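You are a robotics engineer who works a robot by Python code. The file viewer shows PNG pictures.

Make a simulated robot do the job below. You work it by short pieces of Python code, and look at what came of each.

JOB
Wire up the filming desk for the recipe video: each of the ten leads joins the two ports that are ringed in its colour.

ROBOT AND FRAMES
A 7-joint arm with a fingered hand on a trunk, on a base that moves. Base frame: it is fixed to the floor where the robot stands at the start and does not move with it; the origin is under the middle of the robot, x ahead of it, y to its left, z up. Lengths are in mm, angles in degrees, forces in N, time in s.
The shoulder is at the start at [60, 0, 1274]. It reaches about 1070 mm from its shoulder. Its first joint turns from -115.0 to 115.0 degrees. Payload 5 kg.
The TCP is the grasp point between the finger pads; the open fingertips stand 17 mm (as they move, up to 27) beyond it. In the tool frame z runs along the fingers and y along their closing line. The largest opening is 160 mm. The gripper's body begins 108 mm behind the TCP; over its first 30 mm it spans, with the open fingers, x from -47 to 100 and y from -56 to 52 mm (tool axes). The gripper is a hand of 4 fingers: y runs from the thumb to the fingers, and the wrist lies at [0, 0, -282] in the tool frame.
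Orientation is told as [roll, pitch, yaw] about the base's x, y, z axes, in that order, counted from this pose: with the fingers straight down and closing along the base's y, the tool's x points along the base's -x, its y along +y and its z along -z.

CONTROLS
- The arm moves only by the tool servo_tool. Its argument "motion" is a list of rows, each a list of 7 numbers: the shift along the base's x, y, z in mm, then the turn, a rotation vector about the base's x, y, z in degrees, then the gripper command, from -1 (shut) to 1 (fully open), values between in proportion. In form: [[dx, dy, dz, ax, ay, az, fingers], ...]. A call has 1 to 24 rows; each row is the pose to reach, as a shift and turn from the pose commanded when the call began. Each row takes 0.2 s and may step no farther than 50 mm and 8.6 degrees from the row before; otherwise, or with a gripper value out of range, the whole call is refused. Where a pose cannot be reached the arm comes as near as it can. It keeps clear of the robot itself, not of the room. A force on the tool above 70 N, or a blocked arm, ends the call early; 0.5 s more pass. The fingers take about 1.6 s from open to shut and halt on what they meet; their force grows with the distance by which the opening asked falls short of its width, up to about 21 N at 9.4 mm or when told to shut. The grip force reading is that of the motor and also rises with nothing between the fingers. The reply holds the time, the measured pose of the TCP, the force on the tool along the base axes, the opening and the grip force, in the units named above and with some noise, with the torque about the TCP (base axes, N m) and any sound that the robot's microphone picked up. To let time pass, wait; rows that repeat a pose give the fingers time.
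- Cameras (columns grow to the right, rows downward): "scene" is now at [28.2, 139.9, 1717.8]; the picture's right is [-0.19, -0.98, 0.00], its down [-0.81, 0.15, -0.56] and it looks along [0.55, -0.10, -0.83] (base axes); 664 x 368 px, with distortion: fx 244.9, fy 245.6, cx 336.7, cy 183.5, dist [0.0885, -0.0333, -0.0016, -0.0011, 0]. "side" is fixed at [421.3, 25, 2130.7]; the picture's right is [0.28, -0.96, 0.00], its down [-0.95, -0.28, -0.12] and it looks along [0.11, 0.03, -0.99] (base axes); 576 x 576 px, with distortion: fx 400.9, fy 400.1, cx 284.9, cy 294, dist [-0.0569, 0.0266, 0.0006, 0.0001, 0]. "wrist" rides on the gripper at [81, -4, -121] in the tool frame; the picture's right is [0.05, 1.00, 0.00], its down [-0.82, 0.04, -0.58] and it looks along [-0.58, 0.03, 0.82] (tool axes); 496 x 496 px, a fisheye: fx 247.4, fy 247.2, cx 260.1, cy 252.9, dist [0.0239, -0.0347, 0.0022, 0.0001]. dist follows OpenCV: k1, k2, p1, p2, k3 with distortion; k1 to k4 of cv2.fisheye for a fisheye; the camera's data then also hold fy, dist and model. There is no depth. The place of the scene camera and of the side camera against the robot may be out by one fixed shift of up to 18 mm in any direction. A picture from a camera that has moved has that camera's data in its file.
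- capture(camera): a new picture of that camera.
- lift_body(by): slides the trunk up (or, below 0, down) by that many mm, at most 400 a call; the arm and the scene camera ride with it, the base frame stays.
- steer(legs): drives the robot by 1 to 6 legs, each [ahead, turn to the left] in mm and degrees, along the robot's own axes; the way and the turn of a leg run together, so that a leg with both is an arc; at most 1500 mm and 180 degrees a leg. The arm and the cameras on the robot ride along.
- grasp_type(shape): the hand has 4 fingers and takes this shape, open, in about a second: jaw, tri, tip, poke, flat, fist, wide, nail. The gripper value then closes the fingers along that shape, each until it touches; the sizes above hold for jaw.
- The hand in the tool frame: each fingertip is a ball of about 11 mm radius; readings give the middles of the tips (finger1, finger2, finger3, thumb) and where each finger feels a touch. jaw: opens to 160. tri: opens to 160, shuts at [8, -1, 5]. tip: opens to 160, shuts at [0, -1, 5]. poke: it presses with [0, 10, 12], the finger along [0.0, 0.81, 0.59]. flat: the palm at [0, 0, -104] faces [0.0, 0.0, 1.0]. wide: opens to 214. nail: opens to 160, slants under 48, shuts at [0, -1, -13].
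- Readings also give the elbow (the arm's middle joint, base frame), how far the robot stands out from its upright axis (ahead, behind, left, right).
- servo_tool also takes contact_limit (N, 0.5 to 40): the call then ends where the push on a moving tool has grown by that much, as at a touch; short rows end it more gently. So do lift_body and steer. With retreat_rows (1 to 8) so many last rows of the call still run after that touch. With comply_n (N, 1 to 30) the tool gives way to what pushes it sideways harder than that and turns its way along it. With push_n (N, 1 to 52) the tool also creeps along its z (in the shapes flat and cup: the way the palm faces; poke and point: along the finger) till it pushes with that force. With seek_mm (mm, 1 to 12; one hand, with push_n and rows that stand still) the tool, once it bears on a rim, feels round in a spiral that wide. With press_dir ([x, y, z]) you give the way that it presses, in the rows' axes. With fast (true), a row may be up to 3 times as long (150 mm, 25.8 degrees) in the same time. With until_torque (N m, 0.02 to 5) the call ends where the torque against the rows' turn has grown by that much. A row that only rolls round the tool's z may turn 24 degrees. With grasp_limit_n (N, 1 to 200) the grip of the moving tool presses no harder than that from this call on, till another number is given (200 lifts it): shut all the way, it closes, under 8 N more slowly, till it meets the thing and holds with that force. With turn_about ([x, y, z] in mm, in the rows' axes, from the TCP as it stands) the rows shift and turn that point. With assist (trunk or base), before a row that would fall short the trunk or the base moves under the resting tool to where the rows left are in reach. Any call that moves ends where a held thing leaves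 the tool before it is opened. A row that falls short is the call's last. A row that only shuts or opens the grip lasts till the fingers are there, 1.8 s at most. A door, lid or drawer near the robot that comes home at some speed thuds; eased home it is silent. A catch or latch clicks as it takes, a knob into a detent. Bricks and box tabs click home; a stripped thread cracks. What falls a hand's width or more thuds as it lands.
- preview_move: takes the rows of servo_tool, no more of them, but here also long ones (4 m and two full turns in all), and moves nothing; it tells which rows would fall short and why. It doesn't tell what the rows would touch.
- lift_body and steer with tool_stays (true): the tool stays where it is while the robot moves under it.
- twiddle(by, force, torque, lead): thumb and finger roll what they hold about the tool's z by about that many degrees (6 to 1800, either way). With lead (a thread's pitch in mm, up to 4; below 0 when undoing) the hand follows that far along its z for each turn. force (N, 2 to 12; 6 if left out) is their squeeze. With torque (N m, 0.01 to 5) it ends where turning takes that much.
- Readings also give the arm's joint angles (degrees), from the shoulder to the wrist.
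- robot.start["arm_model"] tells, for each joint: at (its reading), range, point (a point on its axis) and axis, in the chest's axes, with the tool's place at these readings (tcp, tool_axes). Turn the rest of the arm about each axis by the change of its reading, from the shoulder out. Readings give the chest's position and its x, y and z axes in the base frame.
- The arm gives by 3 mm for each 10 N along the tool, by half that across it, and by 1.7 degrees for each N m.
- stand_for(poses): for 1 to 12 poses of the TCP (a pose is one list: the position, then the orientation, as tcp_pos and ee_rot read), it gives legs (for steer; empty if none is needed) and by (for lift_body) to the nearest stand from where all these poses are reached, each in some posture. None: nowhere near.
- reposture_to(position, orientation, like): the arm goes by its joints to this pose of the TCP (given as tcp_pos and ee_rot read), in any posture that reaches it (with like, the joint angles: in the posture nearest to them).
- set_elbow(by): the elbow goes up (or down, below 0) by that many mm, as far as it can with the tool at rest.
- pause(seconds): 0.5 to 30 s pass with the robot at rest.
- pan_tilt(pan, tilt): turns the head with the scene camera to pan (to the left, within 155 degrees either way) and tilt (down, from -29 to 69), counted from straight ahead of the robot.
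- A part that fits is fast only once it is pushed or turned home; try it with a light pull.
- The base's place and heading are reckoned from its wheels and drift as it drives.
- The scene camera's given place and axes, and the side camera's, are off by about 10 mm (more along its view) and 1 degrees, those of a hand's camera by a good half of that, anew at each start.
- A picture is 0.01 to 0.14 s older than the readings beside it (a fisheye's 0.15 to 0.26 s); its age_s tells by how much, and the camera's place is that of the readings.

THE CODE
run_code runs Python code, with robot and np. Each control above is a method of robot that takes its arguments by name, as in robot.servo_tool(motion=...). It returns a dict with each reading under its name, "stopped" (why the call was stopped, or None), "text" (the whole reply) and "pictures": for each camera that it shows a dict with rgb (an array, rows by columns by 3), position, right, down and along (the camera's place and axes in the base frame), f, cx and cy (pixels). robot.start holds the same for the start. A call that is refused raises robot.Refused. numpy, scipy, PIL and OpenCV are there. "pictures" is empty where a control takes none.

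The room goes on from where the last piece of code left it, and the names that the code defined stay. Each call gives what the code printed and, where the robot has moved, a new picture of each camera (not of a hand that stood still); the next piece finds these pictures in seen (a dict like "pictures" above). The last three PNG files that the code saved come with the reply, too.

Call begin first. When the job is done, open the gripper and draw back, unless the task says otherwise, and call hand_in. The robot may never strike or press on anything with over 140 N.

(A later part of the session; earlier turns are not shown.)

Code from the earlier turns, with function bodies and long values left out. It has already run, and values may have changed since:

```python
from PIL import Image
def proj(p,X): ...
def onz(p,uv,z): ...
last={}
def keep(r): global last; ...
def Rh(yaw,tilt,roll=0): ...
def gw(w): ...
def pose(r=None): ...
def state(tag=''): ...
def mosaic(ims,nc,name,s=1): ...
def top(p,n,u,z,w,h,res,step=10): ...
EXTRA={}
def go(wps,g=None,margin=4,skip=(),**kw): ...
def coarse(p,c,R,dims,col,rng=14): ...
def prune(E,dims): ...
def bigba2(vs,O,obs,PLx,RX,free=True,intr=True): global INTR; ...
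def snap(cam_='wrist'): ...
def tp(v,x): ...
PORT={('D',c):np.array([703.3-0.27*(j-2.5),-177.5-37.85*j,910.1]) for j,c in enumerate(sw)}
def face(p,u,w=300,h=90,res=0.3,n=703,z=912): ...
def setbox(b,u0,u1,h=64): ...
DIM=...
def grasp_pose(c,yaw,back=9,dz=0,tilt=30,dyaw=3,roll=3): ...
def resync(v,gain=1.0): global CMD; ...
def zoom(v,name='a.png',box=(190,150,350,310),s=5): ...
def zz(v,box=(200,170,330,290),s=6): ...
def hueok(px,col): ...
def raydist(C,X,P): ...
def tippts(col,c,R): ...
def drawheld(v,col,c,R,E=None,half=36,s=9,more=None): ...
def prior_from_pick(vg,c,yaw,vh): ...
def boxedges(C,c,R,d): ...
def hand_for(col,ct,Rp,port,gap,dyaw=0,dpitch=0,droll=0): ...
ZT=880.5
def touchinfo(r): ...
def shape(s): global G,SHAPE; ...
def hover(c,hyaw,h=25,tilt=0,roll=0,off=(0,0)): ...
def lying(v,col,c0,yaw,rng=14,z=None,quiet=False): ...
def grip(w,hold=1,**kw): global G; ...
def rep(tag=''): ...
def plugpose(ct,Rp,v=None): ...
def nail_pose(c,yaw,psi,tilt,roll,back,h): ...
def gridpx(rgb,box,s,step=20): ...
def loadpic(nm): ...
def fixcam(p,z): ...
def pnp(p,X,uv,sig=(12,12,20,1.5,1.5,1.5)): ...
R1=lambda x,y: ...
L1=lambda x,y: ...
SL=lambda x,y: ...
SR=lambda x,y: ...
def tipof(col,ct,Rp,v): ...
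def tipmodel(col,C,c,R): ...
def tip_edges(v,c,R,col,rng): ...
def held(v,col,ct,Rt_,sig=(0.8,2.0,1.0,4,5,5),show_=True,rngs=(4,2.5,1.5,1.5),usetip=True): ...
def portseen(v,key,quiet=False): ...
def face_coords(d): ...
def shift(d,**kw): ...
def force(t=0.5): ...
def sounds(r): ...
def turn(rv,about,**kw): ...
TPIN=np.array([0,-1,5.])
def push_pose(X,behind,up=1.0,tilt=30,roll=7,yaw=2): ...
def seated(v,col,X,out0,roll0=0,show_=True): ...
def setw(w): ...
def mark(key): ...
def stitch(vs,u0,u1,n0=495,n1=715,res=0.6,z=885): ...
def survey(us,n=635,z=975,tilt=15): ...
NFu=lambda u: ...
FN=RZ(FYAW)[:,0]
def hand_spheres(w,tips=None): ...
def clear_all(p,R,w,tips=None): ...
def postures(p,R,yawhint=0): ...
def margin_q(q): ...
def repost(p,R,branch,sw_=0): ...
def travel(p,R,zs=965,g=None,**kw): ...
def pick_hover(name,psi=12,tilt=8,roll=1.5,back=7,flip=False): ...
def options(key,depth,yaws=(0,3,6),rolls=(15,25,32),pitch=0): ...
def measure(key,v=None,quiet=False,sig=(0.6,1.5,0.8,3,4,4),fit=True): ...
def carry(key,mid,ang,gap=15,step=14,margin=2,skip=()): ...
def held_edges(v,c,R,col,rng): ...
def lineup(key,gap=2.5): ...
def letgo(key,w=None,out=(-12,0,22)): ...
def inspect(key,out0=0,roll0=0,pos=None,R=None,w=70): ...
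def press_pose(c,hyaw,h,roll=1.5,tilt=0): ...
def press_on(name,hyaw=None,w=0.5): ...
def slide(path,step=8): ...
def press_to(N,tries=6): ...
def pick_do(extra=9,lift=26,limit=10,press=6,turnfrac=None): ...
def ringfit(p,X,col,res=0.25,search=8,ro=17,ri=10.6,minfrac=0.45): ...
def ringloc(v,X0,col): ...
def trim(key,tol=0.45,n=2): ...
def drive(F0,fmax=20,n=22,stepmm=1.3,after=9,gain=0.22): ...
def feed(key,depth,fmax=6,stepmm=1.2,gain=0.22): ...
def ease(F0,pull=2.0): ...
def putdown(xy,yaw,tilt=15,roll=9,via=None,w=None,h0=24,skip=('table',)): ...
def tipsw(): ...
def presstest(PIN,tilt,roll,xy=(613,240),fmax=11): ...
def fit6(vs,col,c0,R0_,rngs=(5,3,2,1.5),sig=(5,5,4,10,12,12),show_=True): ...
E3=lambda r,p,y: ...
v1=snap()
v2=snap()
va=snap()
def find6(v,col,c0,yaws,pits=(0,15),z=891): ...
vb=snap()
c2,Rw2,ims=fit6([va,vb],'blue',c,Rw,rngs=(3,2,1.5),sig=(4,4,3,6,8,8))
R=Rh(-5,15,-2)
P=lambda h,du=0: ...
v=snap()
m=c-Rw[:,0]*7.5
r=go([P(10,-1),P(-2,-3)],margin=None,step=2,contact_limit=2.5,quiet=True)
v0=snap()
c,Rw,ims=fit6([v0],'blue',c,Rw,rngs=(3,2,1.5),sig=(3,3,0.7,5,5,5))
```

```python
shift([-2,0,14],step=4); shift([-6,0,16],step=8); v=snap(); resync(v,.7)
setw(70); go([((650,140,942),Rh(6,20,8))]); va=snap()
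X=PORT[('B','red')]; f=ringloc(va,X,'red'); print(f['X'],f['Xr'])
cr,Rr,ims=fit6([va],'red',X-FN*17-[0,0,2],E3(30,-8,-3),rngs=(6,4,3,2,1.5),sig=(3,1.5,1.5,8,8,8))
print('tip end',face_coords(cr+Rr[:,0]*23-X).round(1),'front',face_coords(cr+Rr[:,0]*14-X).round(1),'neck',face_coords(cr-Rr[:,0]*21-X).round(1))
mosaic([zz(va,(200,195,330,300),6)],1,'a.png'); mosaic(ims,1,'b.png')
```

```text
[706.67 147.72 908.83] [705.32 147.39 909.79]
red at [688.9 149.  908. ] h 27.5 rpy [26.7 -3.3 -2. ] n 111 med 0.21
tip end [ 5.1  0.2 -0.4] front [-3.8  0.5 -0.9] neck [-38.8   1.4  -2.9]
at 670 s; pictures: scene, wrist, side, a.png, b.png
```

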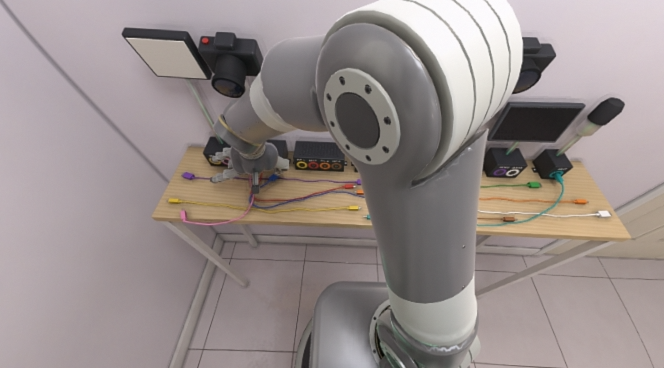

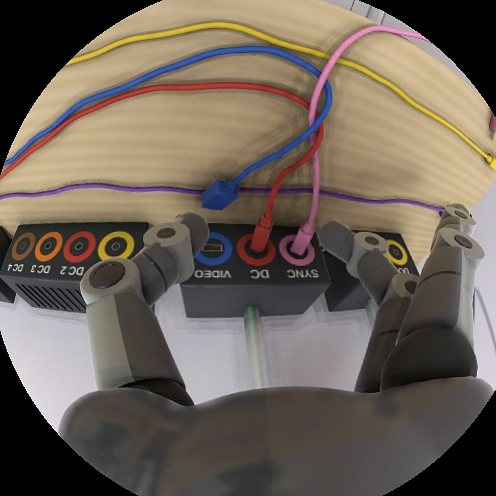

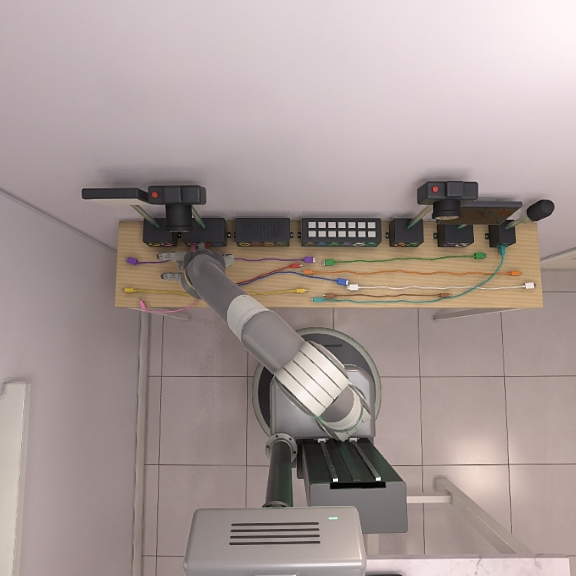

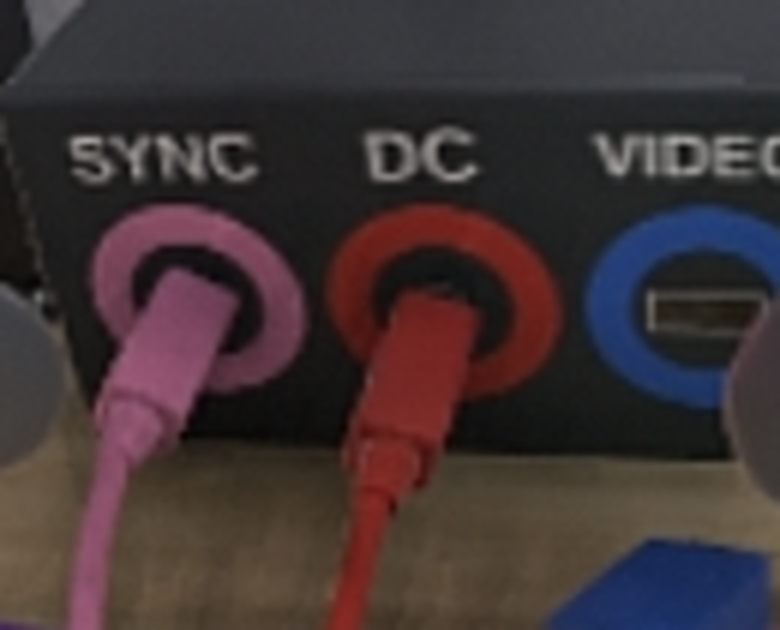

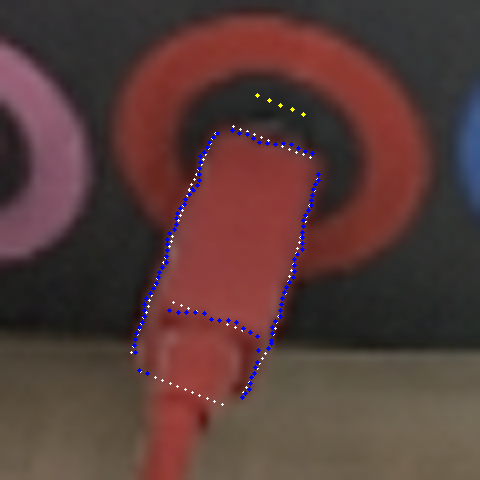

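```python
def reseat(key,out,up=-0.5,du=0,tilt=30,roll=10,yaw=7,w=14,dry=False):
    X=PORT[key]+[0,du,0]; sk=('p'+key[0]+key[1],'r'+key[0]+key[1]); sav={k:EXTRA.pop(k) for k in sk if k in EXTRA}
    try:
        p,R=push_pose(X,28+out+6,up=up,yaw=yaw,roll=roll,tilt=tilt)
        print('start',clear_all(p,R,w)); print('home ',clear_all(p+FN*out,R,3,tips=np.array([[30,95,5],[0,12,7],[-30,95,5],[0,-13.5,5.]])))
        if dry: return
        go([(p+[-6,0,30],R)],g=gw(w),margin=1,step=20); setw(w); go([(p+[-3,0,14],R)],margin=None,step=6); v=snap(); resync(v,0.7)
        r=go([(p+[-2,0,3],R),(p,R)],margin=None,step=2.5,contact_limit=3,quiet=True); touchinfo(r); v0=snap(); state('at neck')
    finally: EXTRA.update(sav)
    return v,v0
kr=('B','red')
for ro,ya in ((8,7),(12,7),(14,10)): reseat(kr,3.8,up=-2.8,du=1.2,roll=ro,yaw=ya,dry=True)
vs=reseat(kr,3.8,up=-2.8,du=1.2,roll=13,yaw=8)
mosaic([zz(x,(200,195,330,300),5) for x in vs],2,'a.png')
```

```text
start {('f2', 'rBpink'): 4.4, ('f2', 'pBpink'): 6.7}
home  {('f2', 'rBpink'): 4.0, ('f2', 'pBpink'): 5.6}
start {('f2', 'rBpink'): 5.3, ('f2', 'pBpink'): 7.3, ('th', 'table'): 11.8}
home  {('f2', 'rBpink'): 5.4, ('f2', 'pBpink'): 6.3, ('th', 'table'): 11.9}
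start {('f2', 'rBpink'): 6.8, ('f2', 'pBpink'): 8.5, ('th', 'table'): 11.2}
home  {('f2', 'rBpink'): 7.0, ('f2', 'pBpink'): 7.5, ('th', 'table'): 11.6}
start {('f2', 'rBpink'): 5.9, ('f2', 'pBpink'): 7.8, ('th', 'table'): 11.5}
home  {('f2', 'rBpink'): 6.0, ('f2', 'pBpink'): 6.8, ('th', 'table'): 11.8}
at neck p [666.  148.8 912.7] rpy [ 12.9 -29.9   7.4] F [-0.1 -0.3  0.2] w 14.6 f 0.0 q [-50  19  -7 123 -41   9 -21]
at 676 s; pictures: scene, wrist, side, a.png
```

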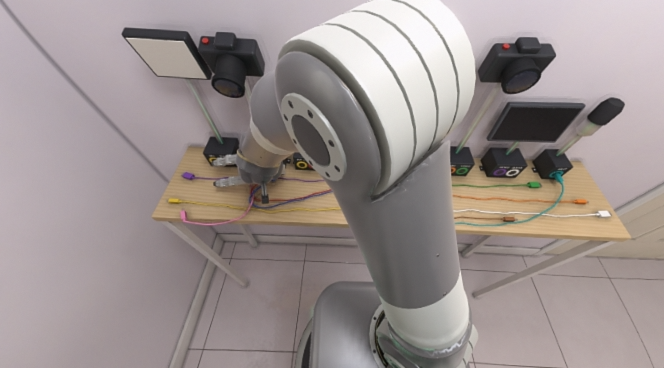

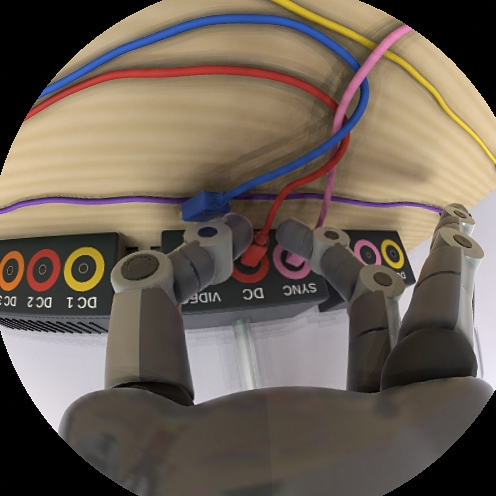

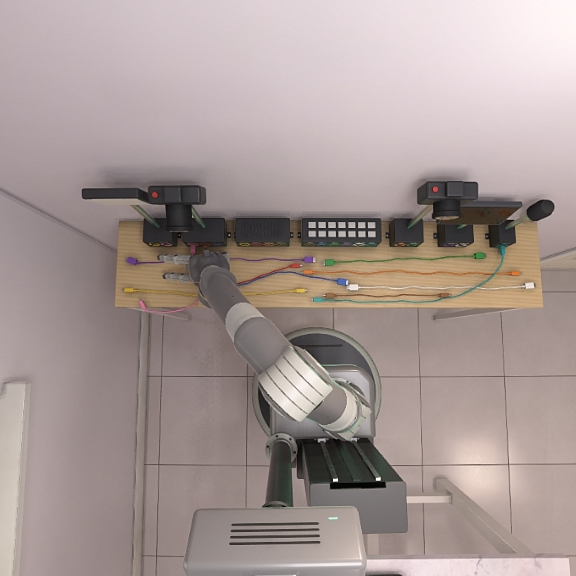

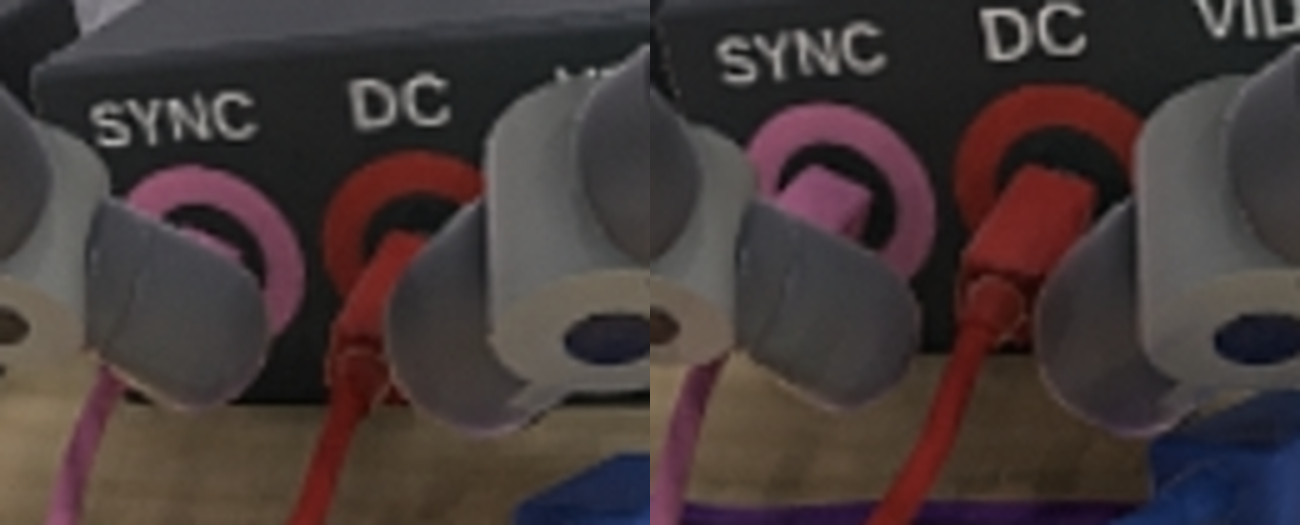

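```python
F0=force(); grip(0,hold=2,grasp_limit_n=200); sounds(last); rep(); v1=snap()
shift([0,-0.6,1.5])
ok=drive(F0); print(ok); v2=snap(); rep()
mosaic([zz(x,(200,195,330,300),5) for x in (v1,v2)],2,'a.png')
```

```text
p [667.5 147.3 912.7] rpy [ 13.  -29.9   7.3] F [-0.7 -1.1  0. ] w 5.2 f 20.9 q [-51  19  -7 123 -41   9 -20]
   tips [[30.2, 106.2, -0.2], [0.1, 11.2, 4.7], [-29.9, 102.7, 0.4], [0.4, -14.5, 3.5]]
   f2 at [-1.3, 3.5, 5.7] rel [-1.4 -7.7  1. ] world [670.3 152.4 909.2]
   th at [-6.6, -7.7, 5.5] rel [-7.   6.8  2. ] world [677.4 142.2 909.8]
0.3:(-4.2,-3.1,-0.2) 0.7:(-5.3,-3.7,-0.5) 1.3:(-6.1,-3.5,-0.1) 3.0:(-8.5,-3.7,-0.3) 3.6:(-9.5,-4.1,-0.6) 3.8:(-11.0,-2.8,-1.2) 3.9:(-13.3,-3.1,-1.4) 5.2:(-15.4,-2.1,-0.6) 5.5:(-17.9,-2.2,-0.1) 5.1:(-20.1,-1.4,-0.6)
False
 p [670.5 141.8 912. ] rpy [ 12.8 -30.    7.3] F [-20.3  -1.7  -0. ] w 6.1 f 20.3 q [-48  19  -5 123 -41   9 -22]
   tips [[30.0, 105.1, -0.1], [-0.6, 11.7, 4.7], [-30.1, 95.4, 4.3], [0.8, -13.1, 2.9]]
   f2 at [-0.2, 4.2, 4.6] rel [ 0.4 -7.5 -0.1] world [671.8 147.1 909. ]
   th at [-6.5, -5.9, 5.9] rel [-7.3  7.2  3. ] world [680.2 138.5 909.1]
at 690 s; pictures: scene, wrist, side, a.png
```

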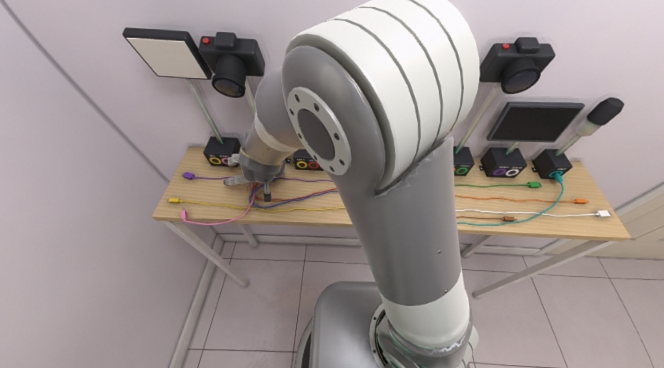

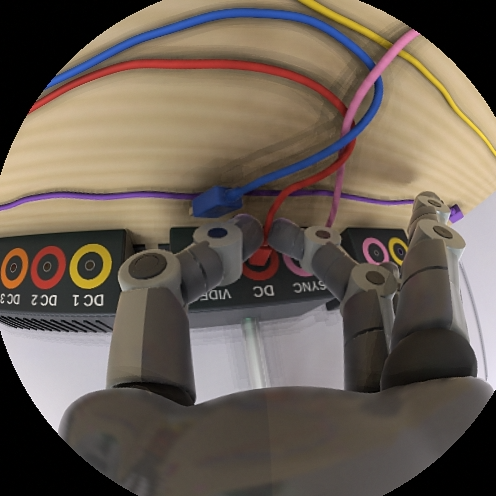

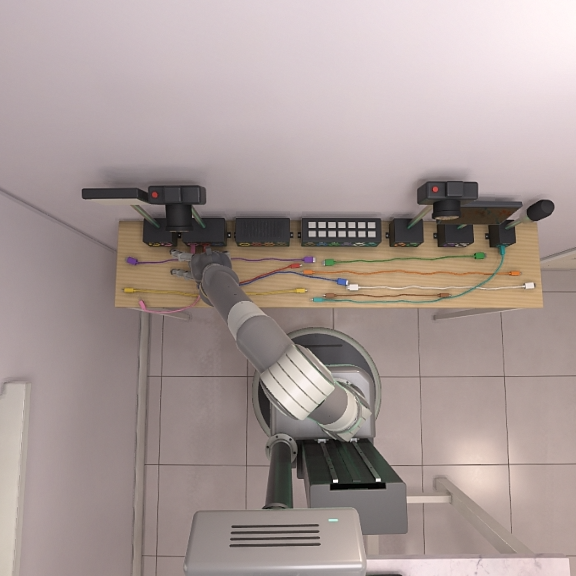

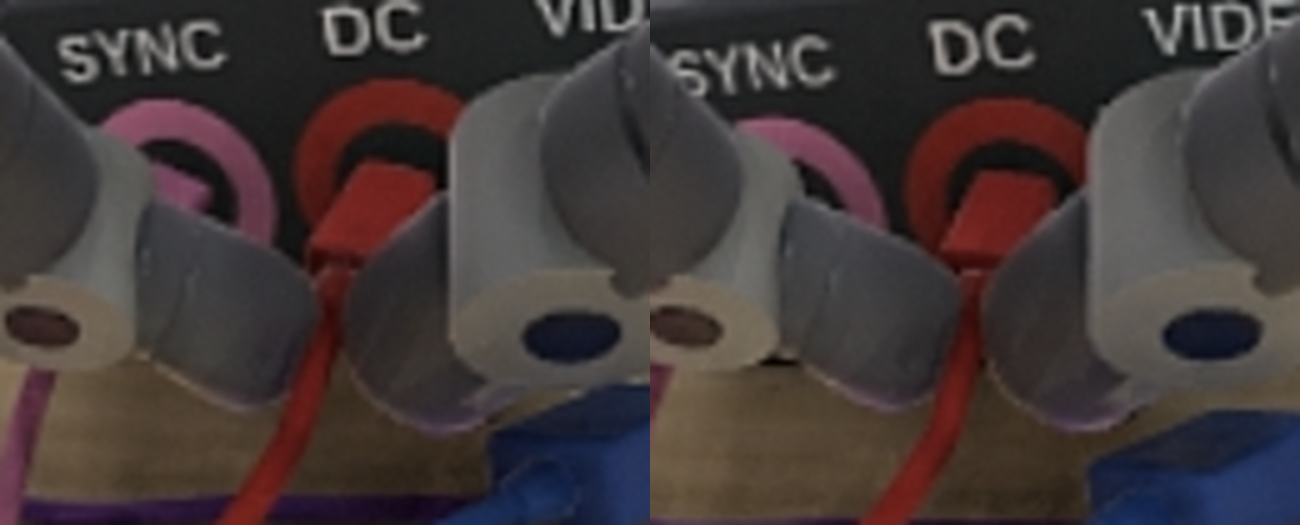

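```python
shift([-6,0,0],step=3); print((force()-F0).round(1)); sounds(last)
for k in range(3):
    shift([0,1.6,0]); sounds(last); print((force()-F0).round(1), pose()[0].round(1))
v1=snap(); ok=drive(F0,gain=0.05); print(ok); v2=snap(); rep()
mosaic([zz(x,(200,195,330,300),5) for x in (v1,v2)],2,'a.png')
```

```text
[-8.5  1.1 -1. ]
[-9.4 -1.3 -0.8] [669.1 143.  912.7]
[-9.8 -3.4 -0.6] [669.1 143.3 912.8]
[-10.   -4.8  -0.2] [669.7 143.3 912.3]
0.2:(-12.2,-5.0,-0.3) 0.6:(-14.8,-5.3,-0.1) 0.8:(-15.5,-4.9,-0.2) 0.9:(-18.0,-5.5,-0.4) 1.1:(-20.6,-3.4,-0.2)
False
 p [670.7 144.2 912.6] rpy [ 12.8 -30.    7.1] F [-20.9  -3.3  -0.1] w 5.7 f 21.3 q [-49  20  -6 123 -41  10 -22]
   tips [[30.0, 105.1, -0.1], [-0.6, 11.7, 4.7], [-30.1, 95.4, 4.3], [0.8, -13.1, 2.9]]
   f2 at [-0.3, 4.1, 4.0] rel [ 0.3 -7.6 -0.7] world [671.9 149.3 910.2]
   th at [-6.2, -6.0, 6.4] rel [-7.   7.1  3.5] world [680.4 141.  909.1]
at 700 s; pictures: scene, wrist, side, a.png
```

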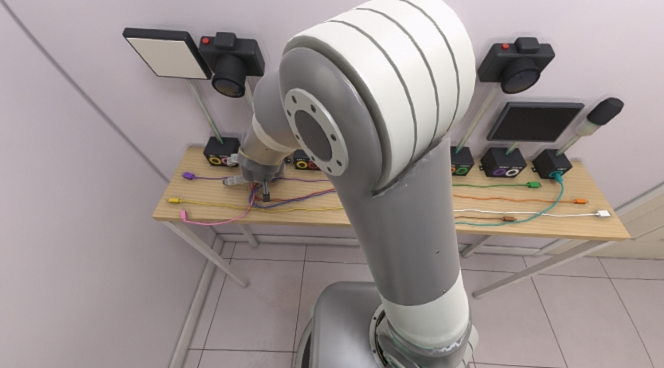

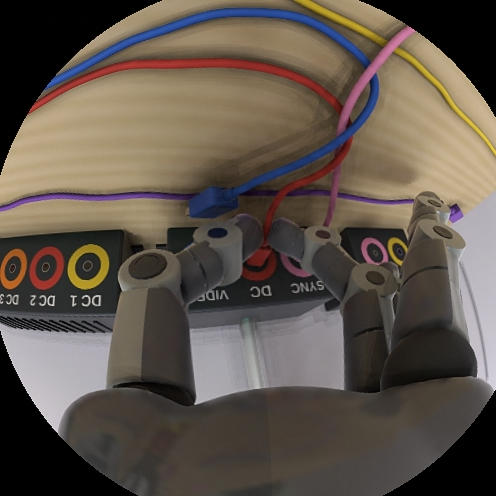

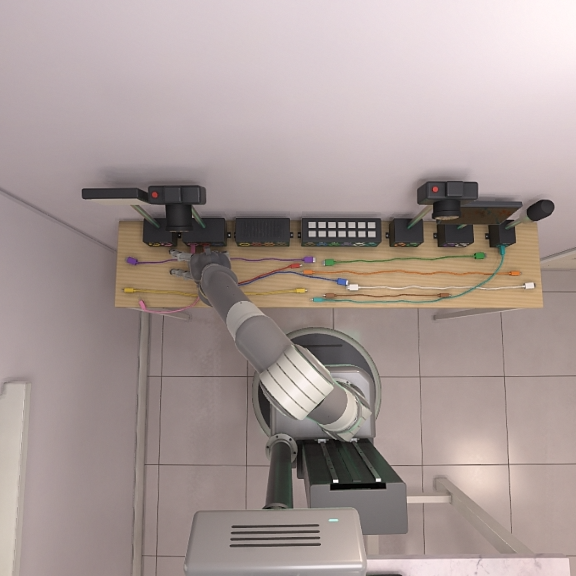

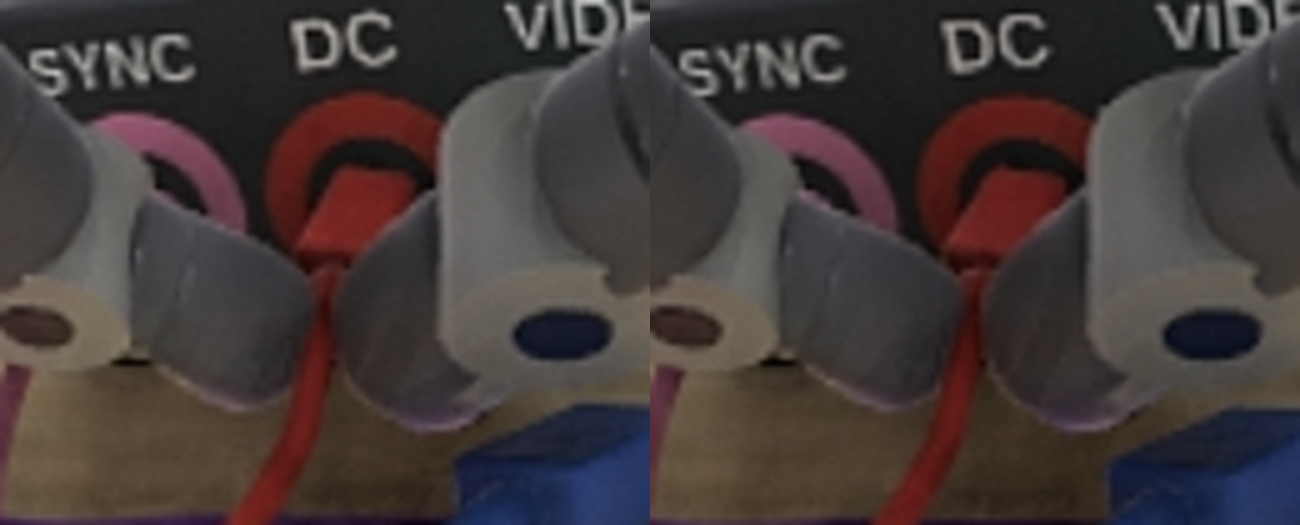

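```python
shift([-8,0,0],step=3); log=[]; p0=pose()[0]
for k in range(14):
    F=force()-F0; sounds(last); log.append(f'{face_coords(pose()[0]-p0)[0]:.1f}:({F[0]:.1f},{F[1]:.1f},{F[2]:.1f})w{last["grip_width"]:.1f}')
    if F[0]>7.5 or face_coords(pose()[0]-p0)[0]<-7: break
    r=shift([-1.2,np.clip(0.2*F[1],-.6,.6)*(abs(F[1])>1),0]); sounds(r)
print(' '.join(log)); v1=snap(); rep()
mosaic([zz(x,(200,195,330,300),5) for x in (v2,v1)],2,'a.png')
```

```text
-0.1:(-5.3,-2.1,0.1)w5.7 -1.9:(-2.6,-0.9,-0.0)w5.7 -2.0:(-0.9,-1.3,-0.2)w5.7 -1.0:(1.8,-2.0,-0.7)w5.6 -1.2:(3.8,-0.6,-0.1)w5.6 -2.9:(6.8,-0.3,-0.4)w5.3 -3.3:(8.9,-0.2,-0.1)w4.9
 p [666.6 143.  914.1] rpy [ 13.1 -30.3   6.9] F [ 8.6  0.2 -0. ] w 4.9 f 21.2 q [-52  19  -9 124 -42   8 -19]
   tips [[30.0, 105.1, -0.1], [-0.4, 10.1, 5.5], [-30.1, 95.4, 4.3], [0.8, -13.1, 2.9]]
   f2 at [-1.5, 1.7, 4.4] rel [-1.1 -8.4 -1.1] world [669.6 146.1 911.5]
   th at [-4.5, -4.6, 5.6] rel [-5.3  8.5  2.7] world [674.1 140.7 910.8]
at 708 s; pictures: scene, wrist, side, a.png
```

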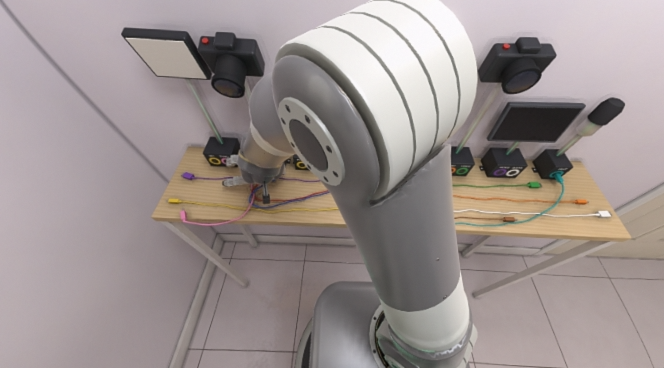

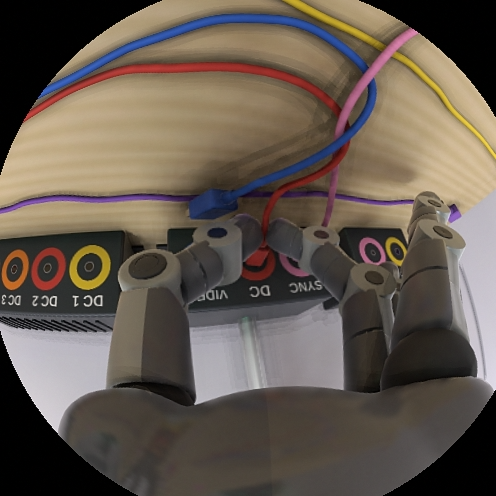

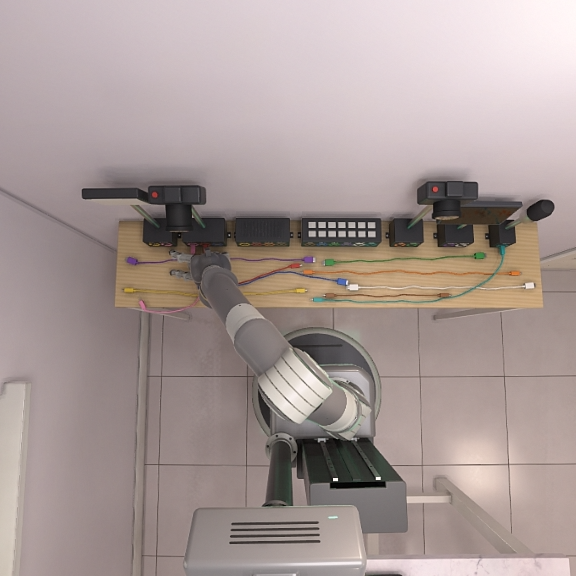

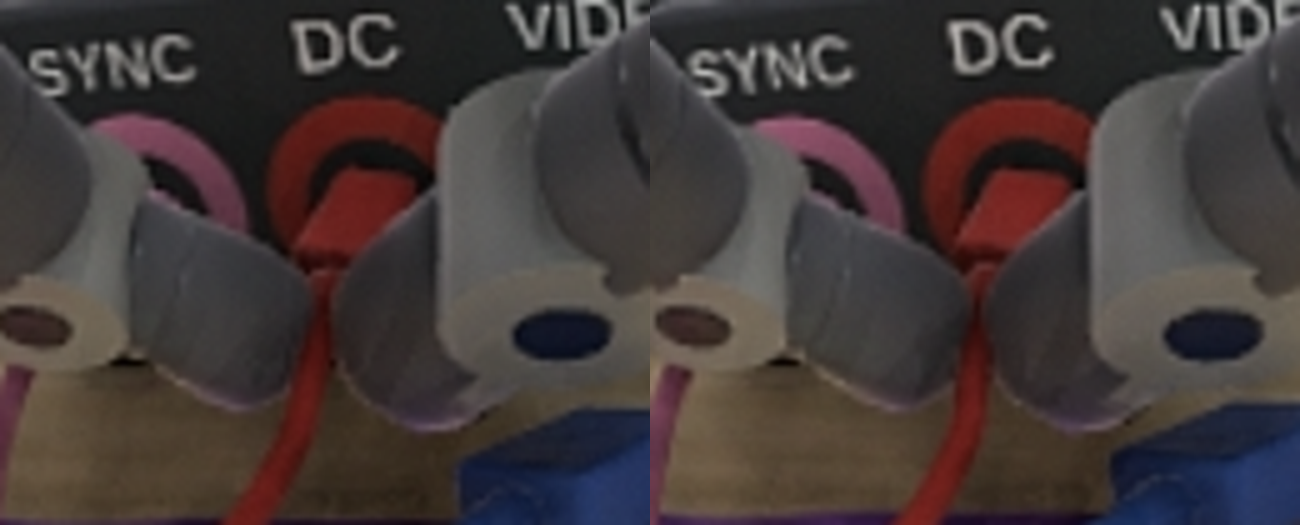

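```python
_keep0=keep; HEARD=[]
def keep(r):
    r=_keep0(r)
    for l in r['text'].split('\n'):
        if 'heard' in l: HEARD.append((r.get('time'),l)); print('   >>',l)
    return r
shift([5,0.5,0],step=2.5); ok=drive(F0,fmax=15,gain=0.1)
F=force()-F0; shift([F[0]*0.45,0,0],step=3); print((force()-F0).round(1))
grip(14,hold=1); shift([-4,1,10],step=4); shift([-10,0,22],step=8); v=snap(); resync(v,.8); setw(70)
go([((650,140,942),Rh(6,20,8))]); force(); va=snap(); X=PORT[kr]; f=ringloc(va,X,'red'); print(f['X'],f['Xr'])
out,W_,im=seated(va,'red',f['X']+0.4*(f['Xr']-f['X']),0,20)
f=ringloc(va,PORT[('B','pink')],'pink'); out,W_,im2=seated(va,'pink',f['X']+0.4*(f['Xr']-f['X']),0,30)
mosaic([im,im2],2,'a.png')
```

```text
0.3:(-4.2,-2.5,-0.0) 1.0:(-6.9,-2.9,-0.9) 1.2:(-9.0,-2.3,-0.4) 1.1:(-11.7,-2.1,-1.4) 1.3:(-13.2,-3.1,-1.2) 1.4:(-15.6,-3.1,-1.5)
[-2.8 -1.6 -0.3]
[706.67 148.07 909.89] [704.45 147.51 911.48]
red stands off 0.9 roll,pitch,yaw [14.8  0.5  2.3] dy,dz [0.  0.1] n 111
pink stands off 0.0 roll,pitch,yaw [24.8 -1.4 -1. ] dy,dz [-0.1 -0. ] n 109
at 723 s; pictures: scene, wrist, side, a.png
```

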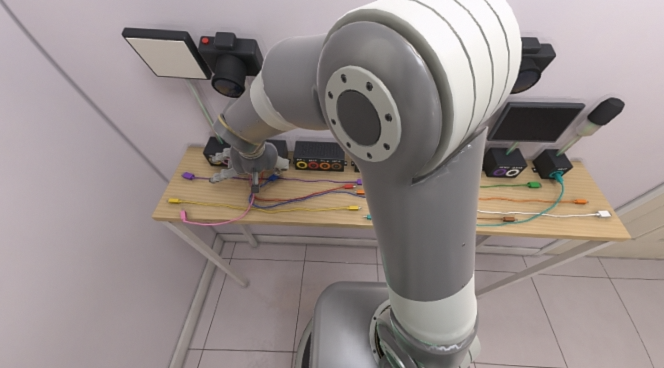

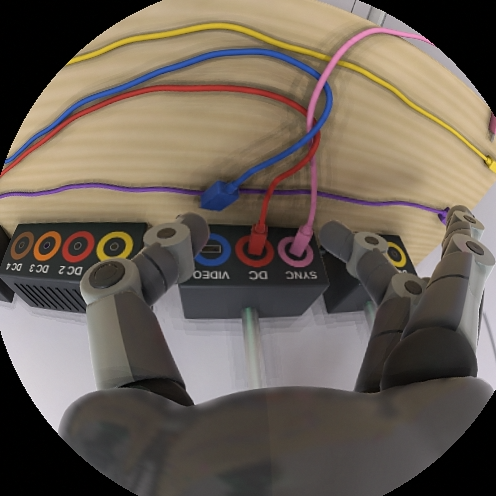

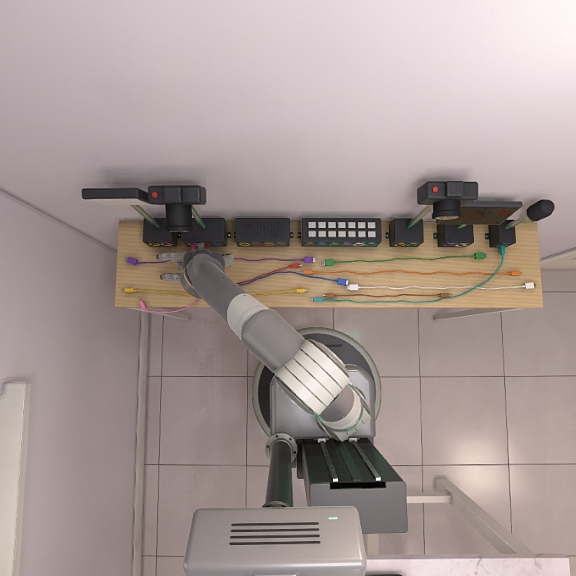

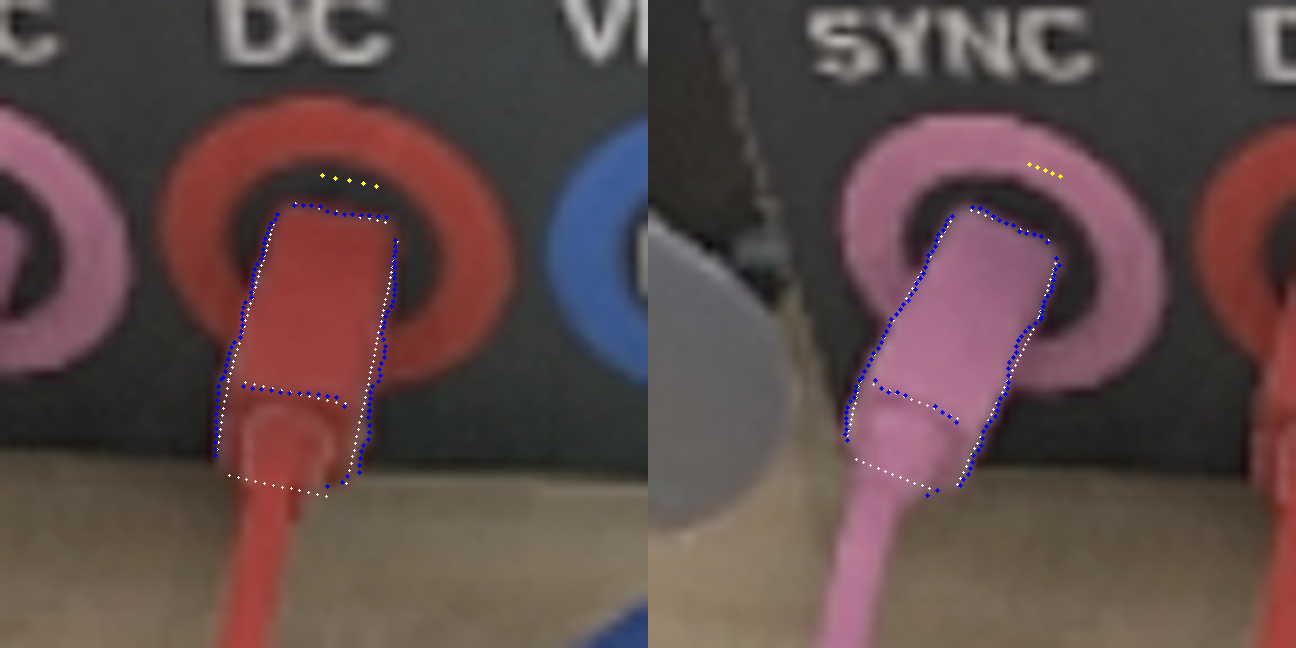

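```python
def standoff(v,key,roll0=15,out0=0):
    f=ringloc(v,PORT[key],key[1]); 
    if f is None: print(key,'no ring'); return None
    X=f['X']+0.3*(f['Xr']-f['X']); print(key,'ring',f['X'].round(1),f['Xr'].round(1),f['n'],end='  ')
    return seated(v,key[1],X,out0,roll0)
ims=[]
for p_,R_ in (((655,120,965),Rh(45,14,0)),((672,150,975),Rh(0,22,0)),((640,165,945),Rh(-5,16,10))):
    try: go([(p_,R_)],g=gw(110)); force(); v=snap()
    except RuntimeError as e: print(e); continue
    print('cam',v['position'].round(0))
    for k,r0 in ((kr,15),(('B','pink'),25)):
        o=standoff(v,k,r0)
        if o: ims.append(o[2])
mosaic(ims,2,'a.png',0.7)
```

```text
clearance (3.2, 'wrist', 'lens1') at [654. 125. 960.] [  1. -16.  36.]
cam [ 551.  146. 1065.]
('B', 'red') ring [706.7 148.  910.4] [706.1 148.  911. ] 57  red stands off 0.4 roll,pitch,yaw [12.5 -0.3  1.6] dy,dz [-0.2 -0. ] n 111
('B', 'pink') ring [706.9 185.9 910.4] [706.2 185.7 911.2] 57  pink stands off 0.0 roll,pitch,yaw [35.9 -1.8 -0.1] dy,dz [0.1 0.1] n 104
cam [ 529.  148. 1044.]
('B', 'red') ring [706.7 148.5 910. ] [705.3 148.4 911.1] 56  red stands off 0.4 roll,pitch,yaw [14.5  0.3  2.2] dy,dz [-0.1  0. ] n 105
('B', 'pink') ring [706.9 186.3 910.2] [706.2 186.1 910.7] 57  pink stands off -0.2 roll,pitch,yaw [35.1 -1.7 -0.8] dy,dz [-0.  0.] n 112
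at 727 s; pictures: scene, wrist, side, a.png
```

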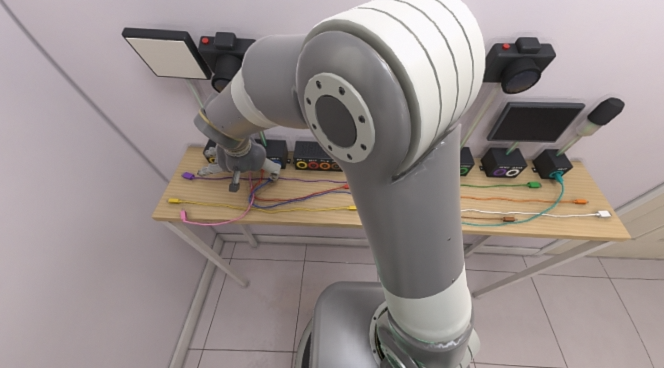

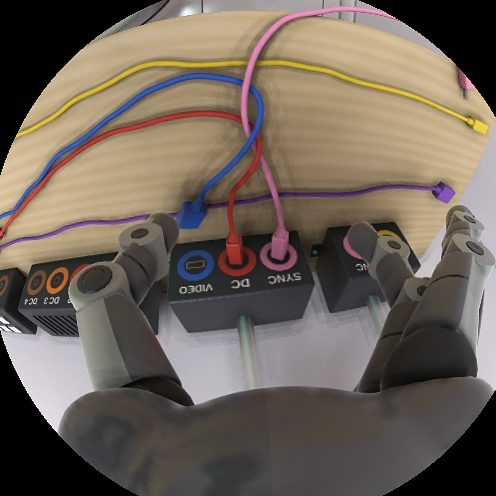

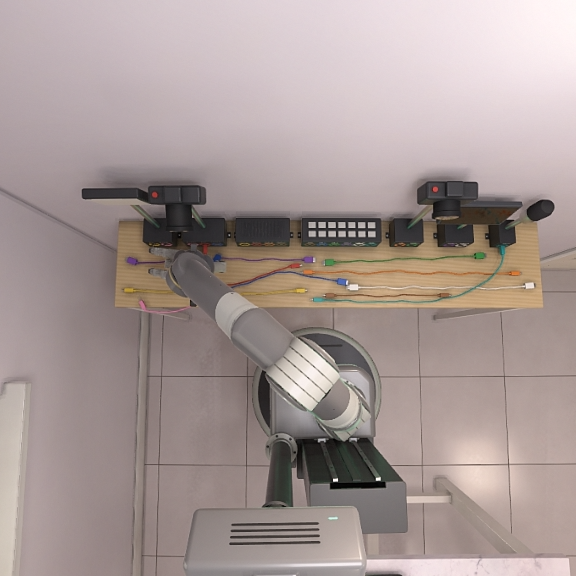

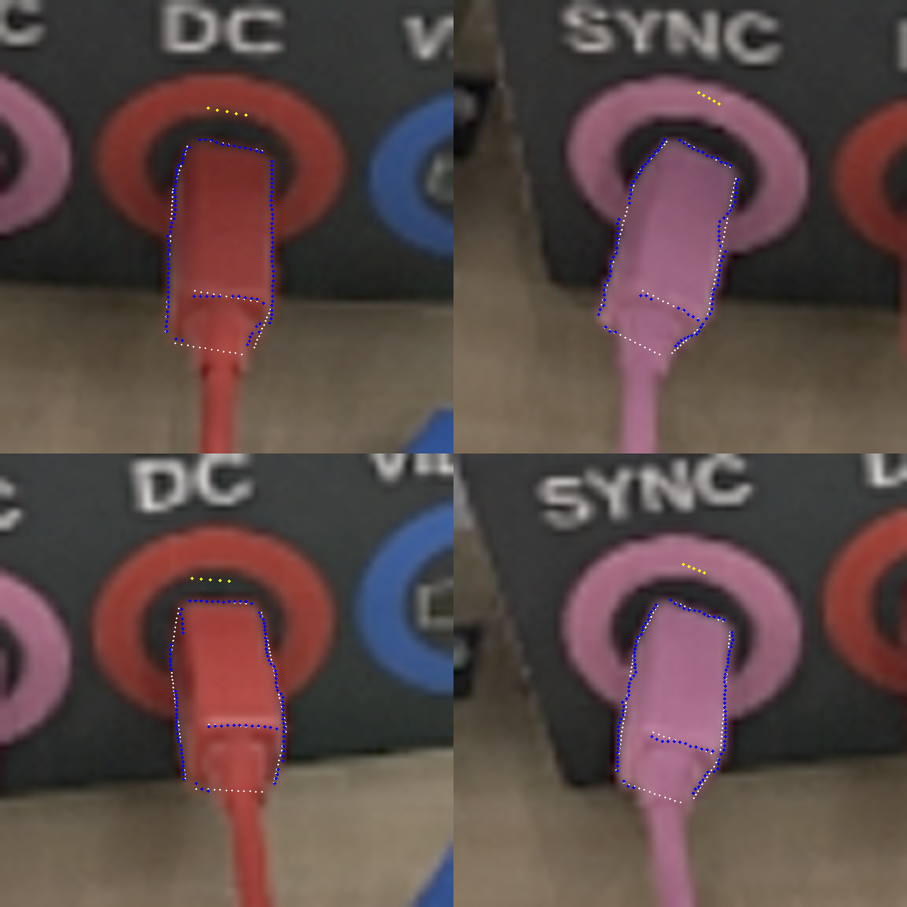

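```python
go([((642,112,938),Rh(2,18,4))],g=gw(60)); setw(60); v=snap(); resync(v,.7)
c,Rw,ims=fit6([v],'blue',c,Rw,rngs=(4,3,2,1.5),sig=(4,4,0.5,6,6,6)); m=c-Rw[:,0]*7.5
R=Rh(-4,15,-1); P=lambda h,du=0,dn=0:(m+[dn,du,h]-R@TPIN,R)
go([P(34,-4,-4)],margin=1,step=15,g=gw(27)); setw(27); go([P(20,-5,-4)],margin=None,step=6); v=snap(); resync(v,0.7)
c,Rw,ims=fit6([v],'blue',c,Rw,rngs=(3,2,1.5),sig=(4,4,0.5,5,5,5)); m=c-Rw[:,0]*7.5
r=go([P(9,-4,-4),P(3,-4,-3),P(-1.5,-4,0)],margin=None,step=1.5,contact_limit=2,quiet=True); touchinfo(r); v0=snap(); resync(v0,0.5)
c,Rw,ims=fit6([v0],'blue',c,Rw,rngs=(3,2,1.5),sig=(3,3,0.7,5,5,5))
print('pinch in plug frame',(Rw.T@(v0['tcp']+v0['R']@TPIN-c)).round(1), (tipsw()-[0,0,ZT]).round(1)); state()
mosaic([zz(v0,(200,195,330,300),6)],1,'a.png'); mosaic(ims,1,'b.png')
```

```text
blue at [663.2 114.8 892.2] h 11.7 rpy [-15.5  17.9 -27.1] n 126 med 0.16
blue at [663.9 113.8 892.3] h 11.8 rpy [-14.6  18.  -28.2] n 119 med 0.2
blue at [663.6 114.2 892.1] h 11.6 rpy [-15.   16.5 -29.4] n 85 med 0.19
pinch in plug frame [-10.9  -6.    4.2] [[629.3 243.1  29.7]
 [656.4 140.3  18.3]
 [687.4 239.2  45.2]
 [652.1  90.1  22.5]]
 p [653.1 116.1 905.6] rpy [ -0.9 -14.9  -4. ] F [-0.4 -0.4  2.2] w 25.6 f 0.1 q [-41  24   5 109 -34  46 -35]
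at 736 s; pictures: scene, wrist, side, a.png, b.png
```

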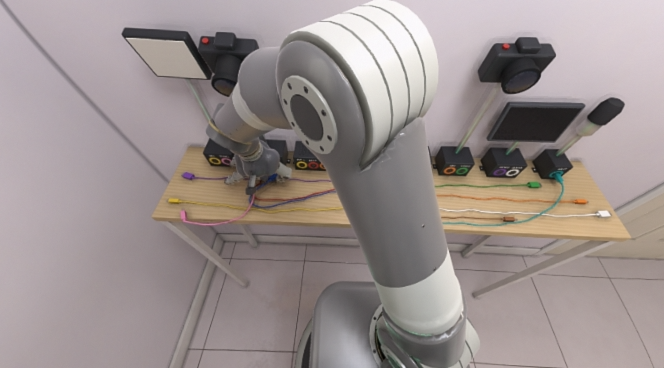

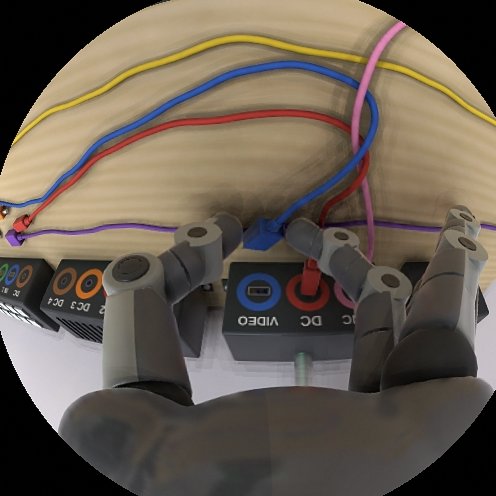

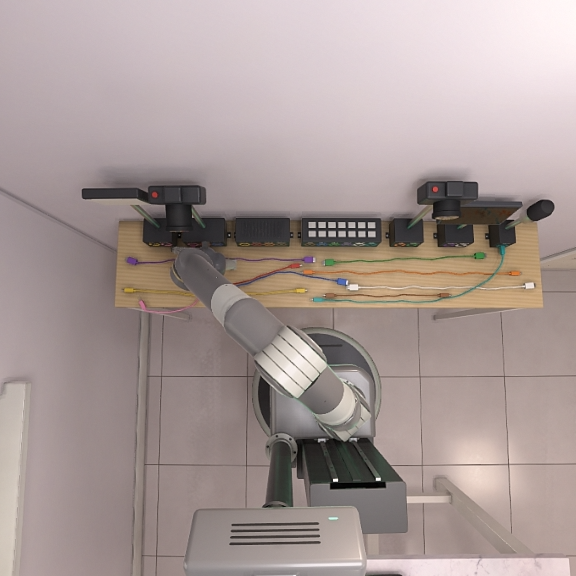

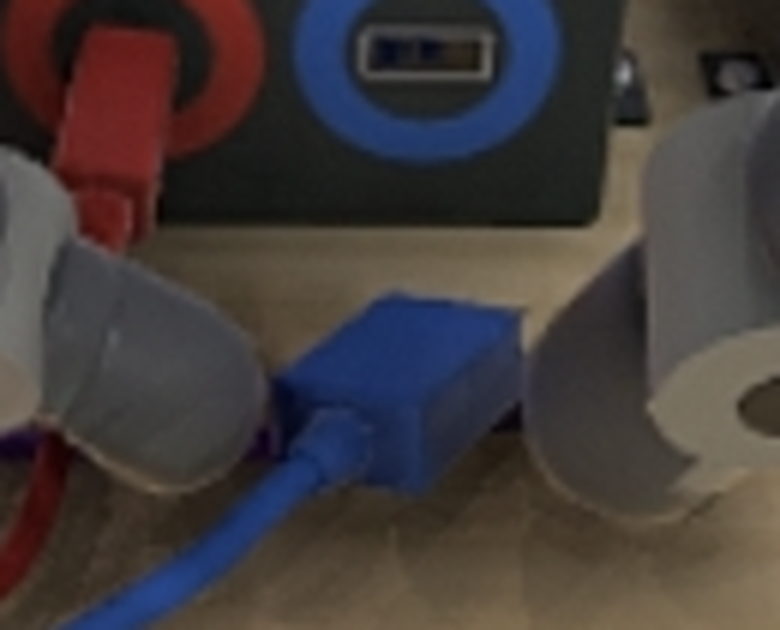

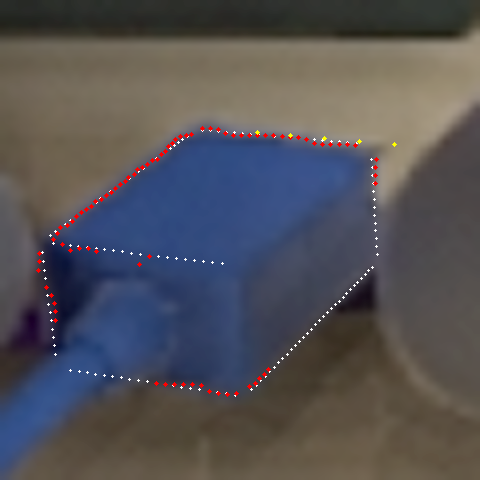

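```python
shift([3,0,1]); r=shift([0,-9,-1],step=1.5,contact_limit=3); touchinfo(r)
r=shift([0,0,-5],step=1,contact_limit=3); touchinfo(r); v0=snap(); resync(v0,0.3)
best=[]
for y in (-25,-15,-5):
    c_,R_,ims=fit6([v0],'blue',c+[0,-3,0],E3(-12,17,y),rngs=(5,3,2,1.5),sig=(3,4,0.7,5,5,8)); best.append((c_,R_,ims[0]))
    print('pinch in plug frame',(R_.T@(v0['tcp']+v0['R']@TPIN-c_)).round(1))
print((tipsw()-[0,0,ZT]).round(1)); state()
mosaic([zz(v0,(200,195,330,300),6)],1,'a.png'); mosaic([b[2] for b in best],3,'b.png')
```

```text
blue at [665.1 111.7 892.2] h 11.7 rpy [ -7.8  17.1 -17.3] n 48 med 0.47
pinch in plug frame [-8.3 -8.5  0.5]
blue at [664.4 111.6 892.2] h 11.7 rpy [-5.9 17.3 -9.3] n 47 med 0.57
pinch in plug frame [-8.7 -7.2  0.7]
blue at [663.6 111.4 892. ] h 11.5 rpy [-12.6  15.3 -10.1] n 41 med 0.58
pinch in plug frame [-7.9 -7.2  0.7]
[[629.8 233.8  25. ]
 [657.7 131.   14.9]
 [687.8 230.   40.6]
 [652.8  80.8  18.1]]
 p [653.8 106.9 901.1] rpy [ -1.  -15.   -3.9] F [ 0.2 -0.6  1.6] w 27.2 f 0.1 q [-41  24   5 110 -34  45 -35]
at 741 s; pictures: scene, wrist, side, a.png, b.png
```

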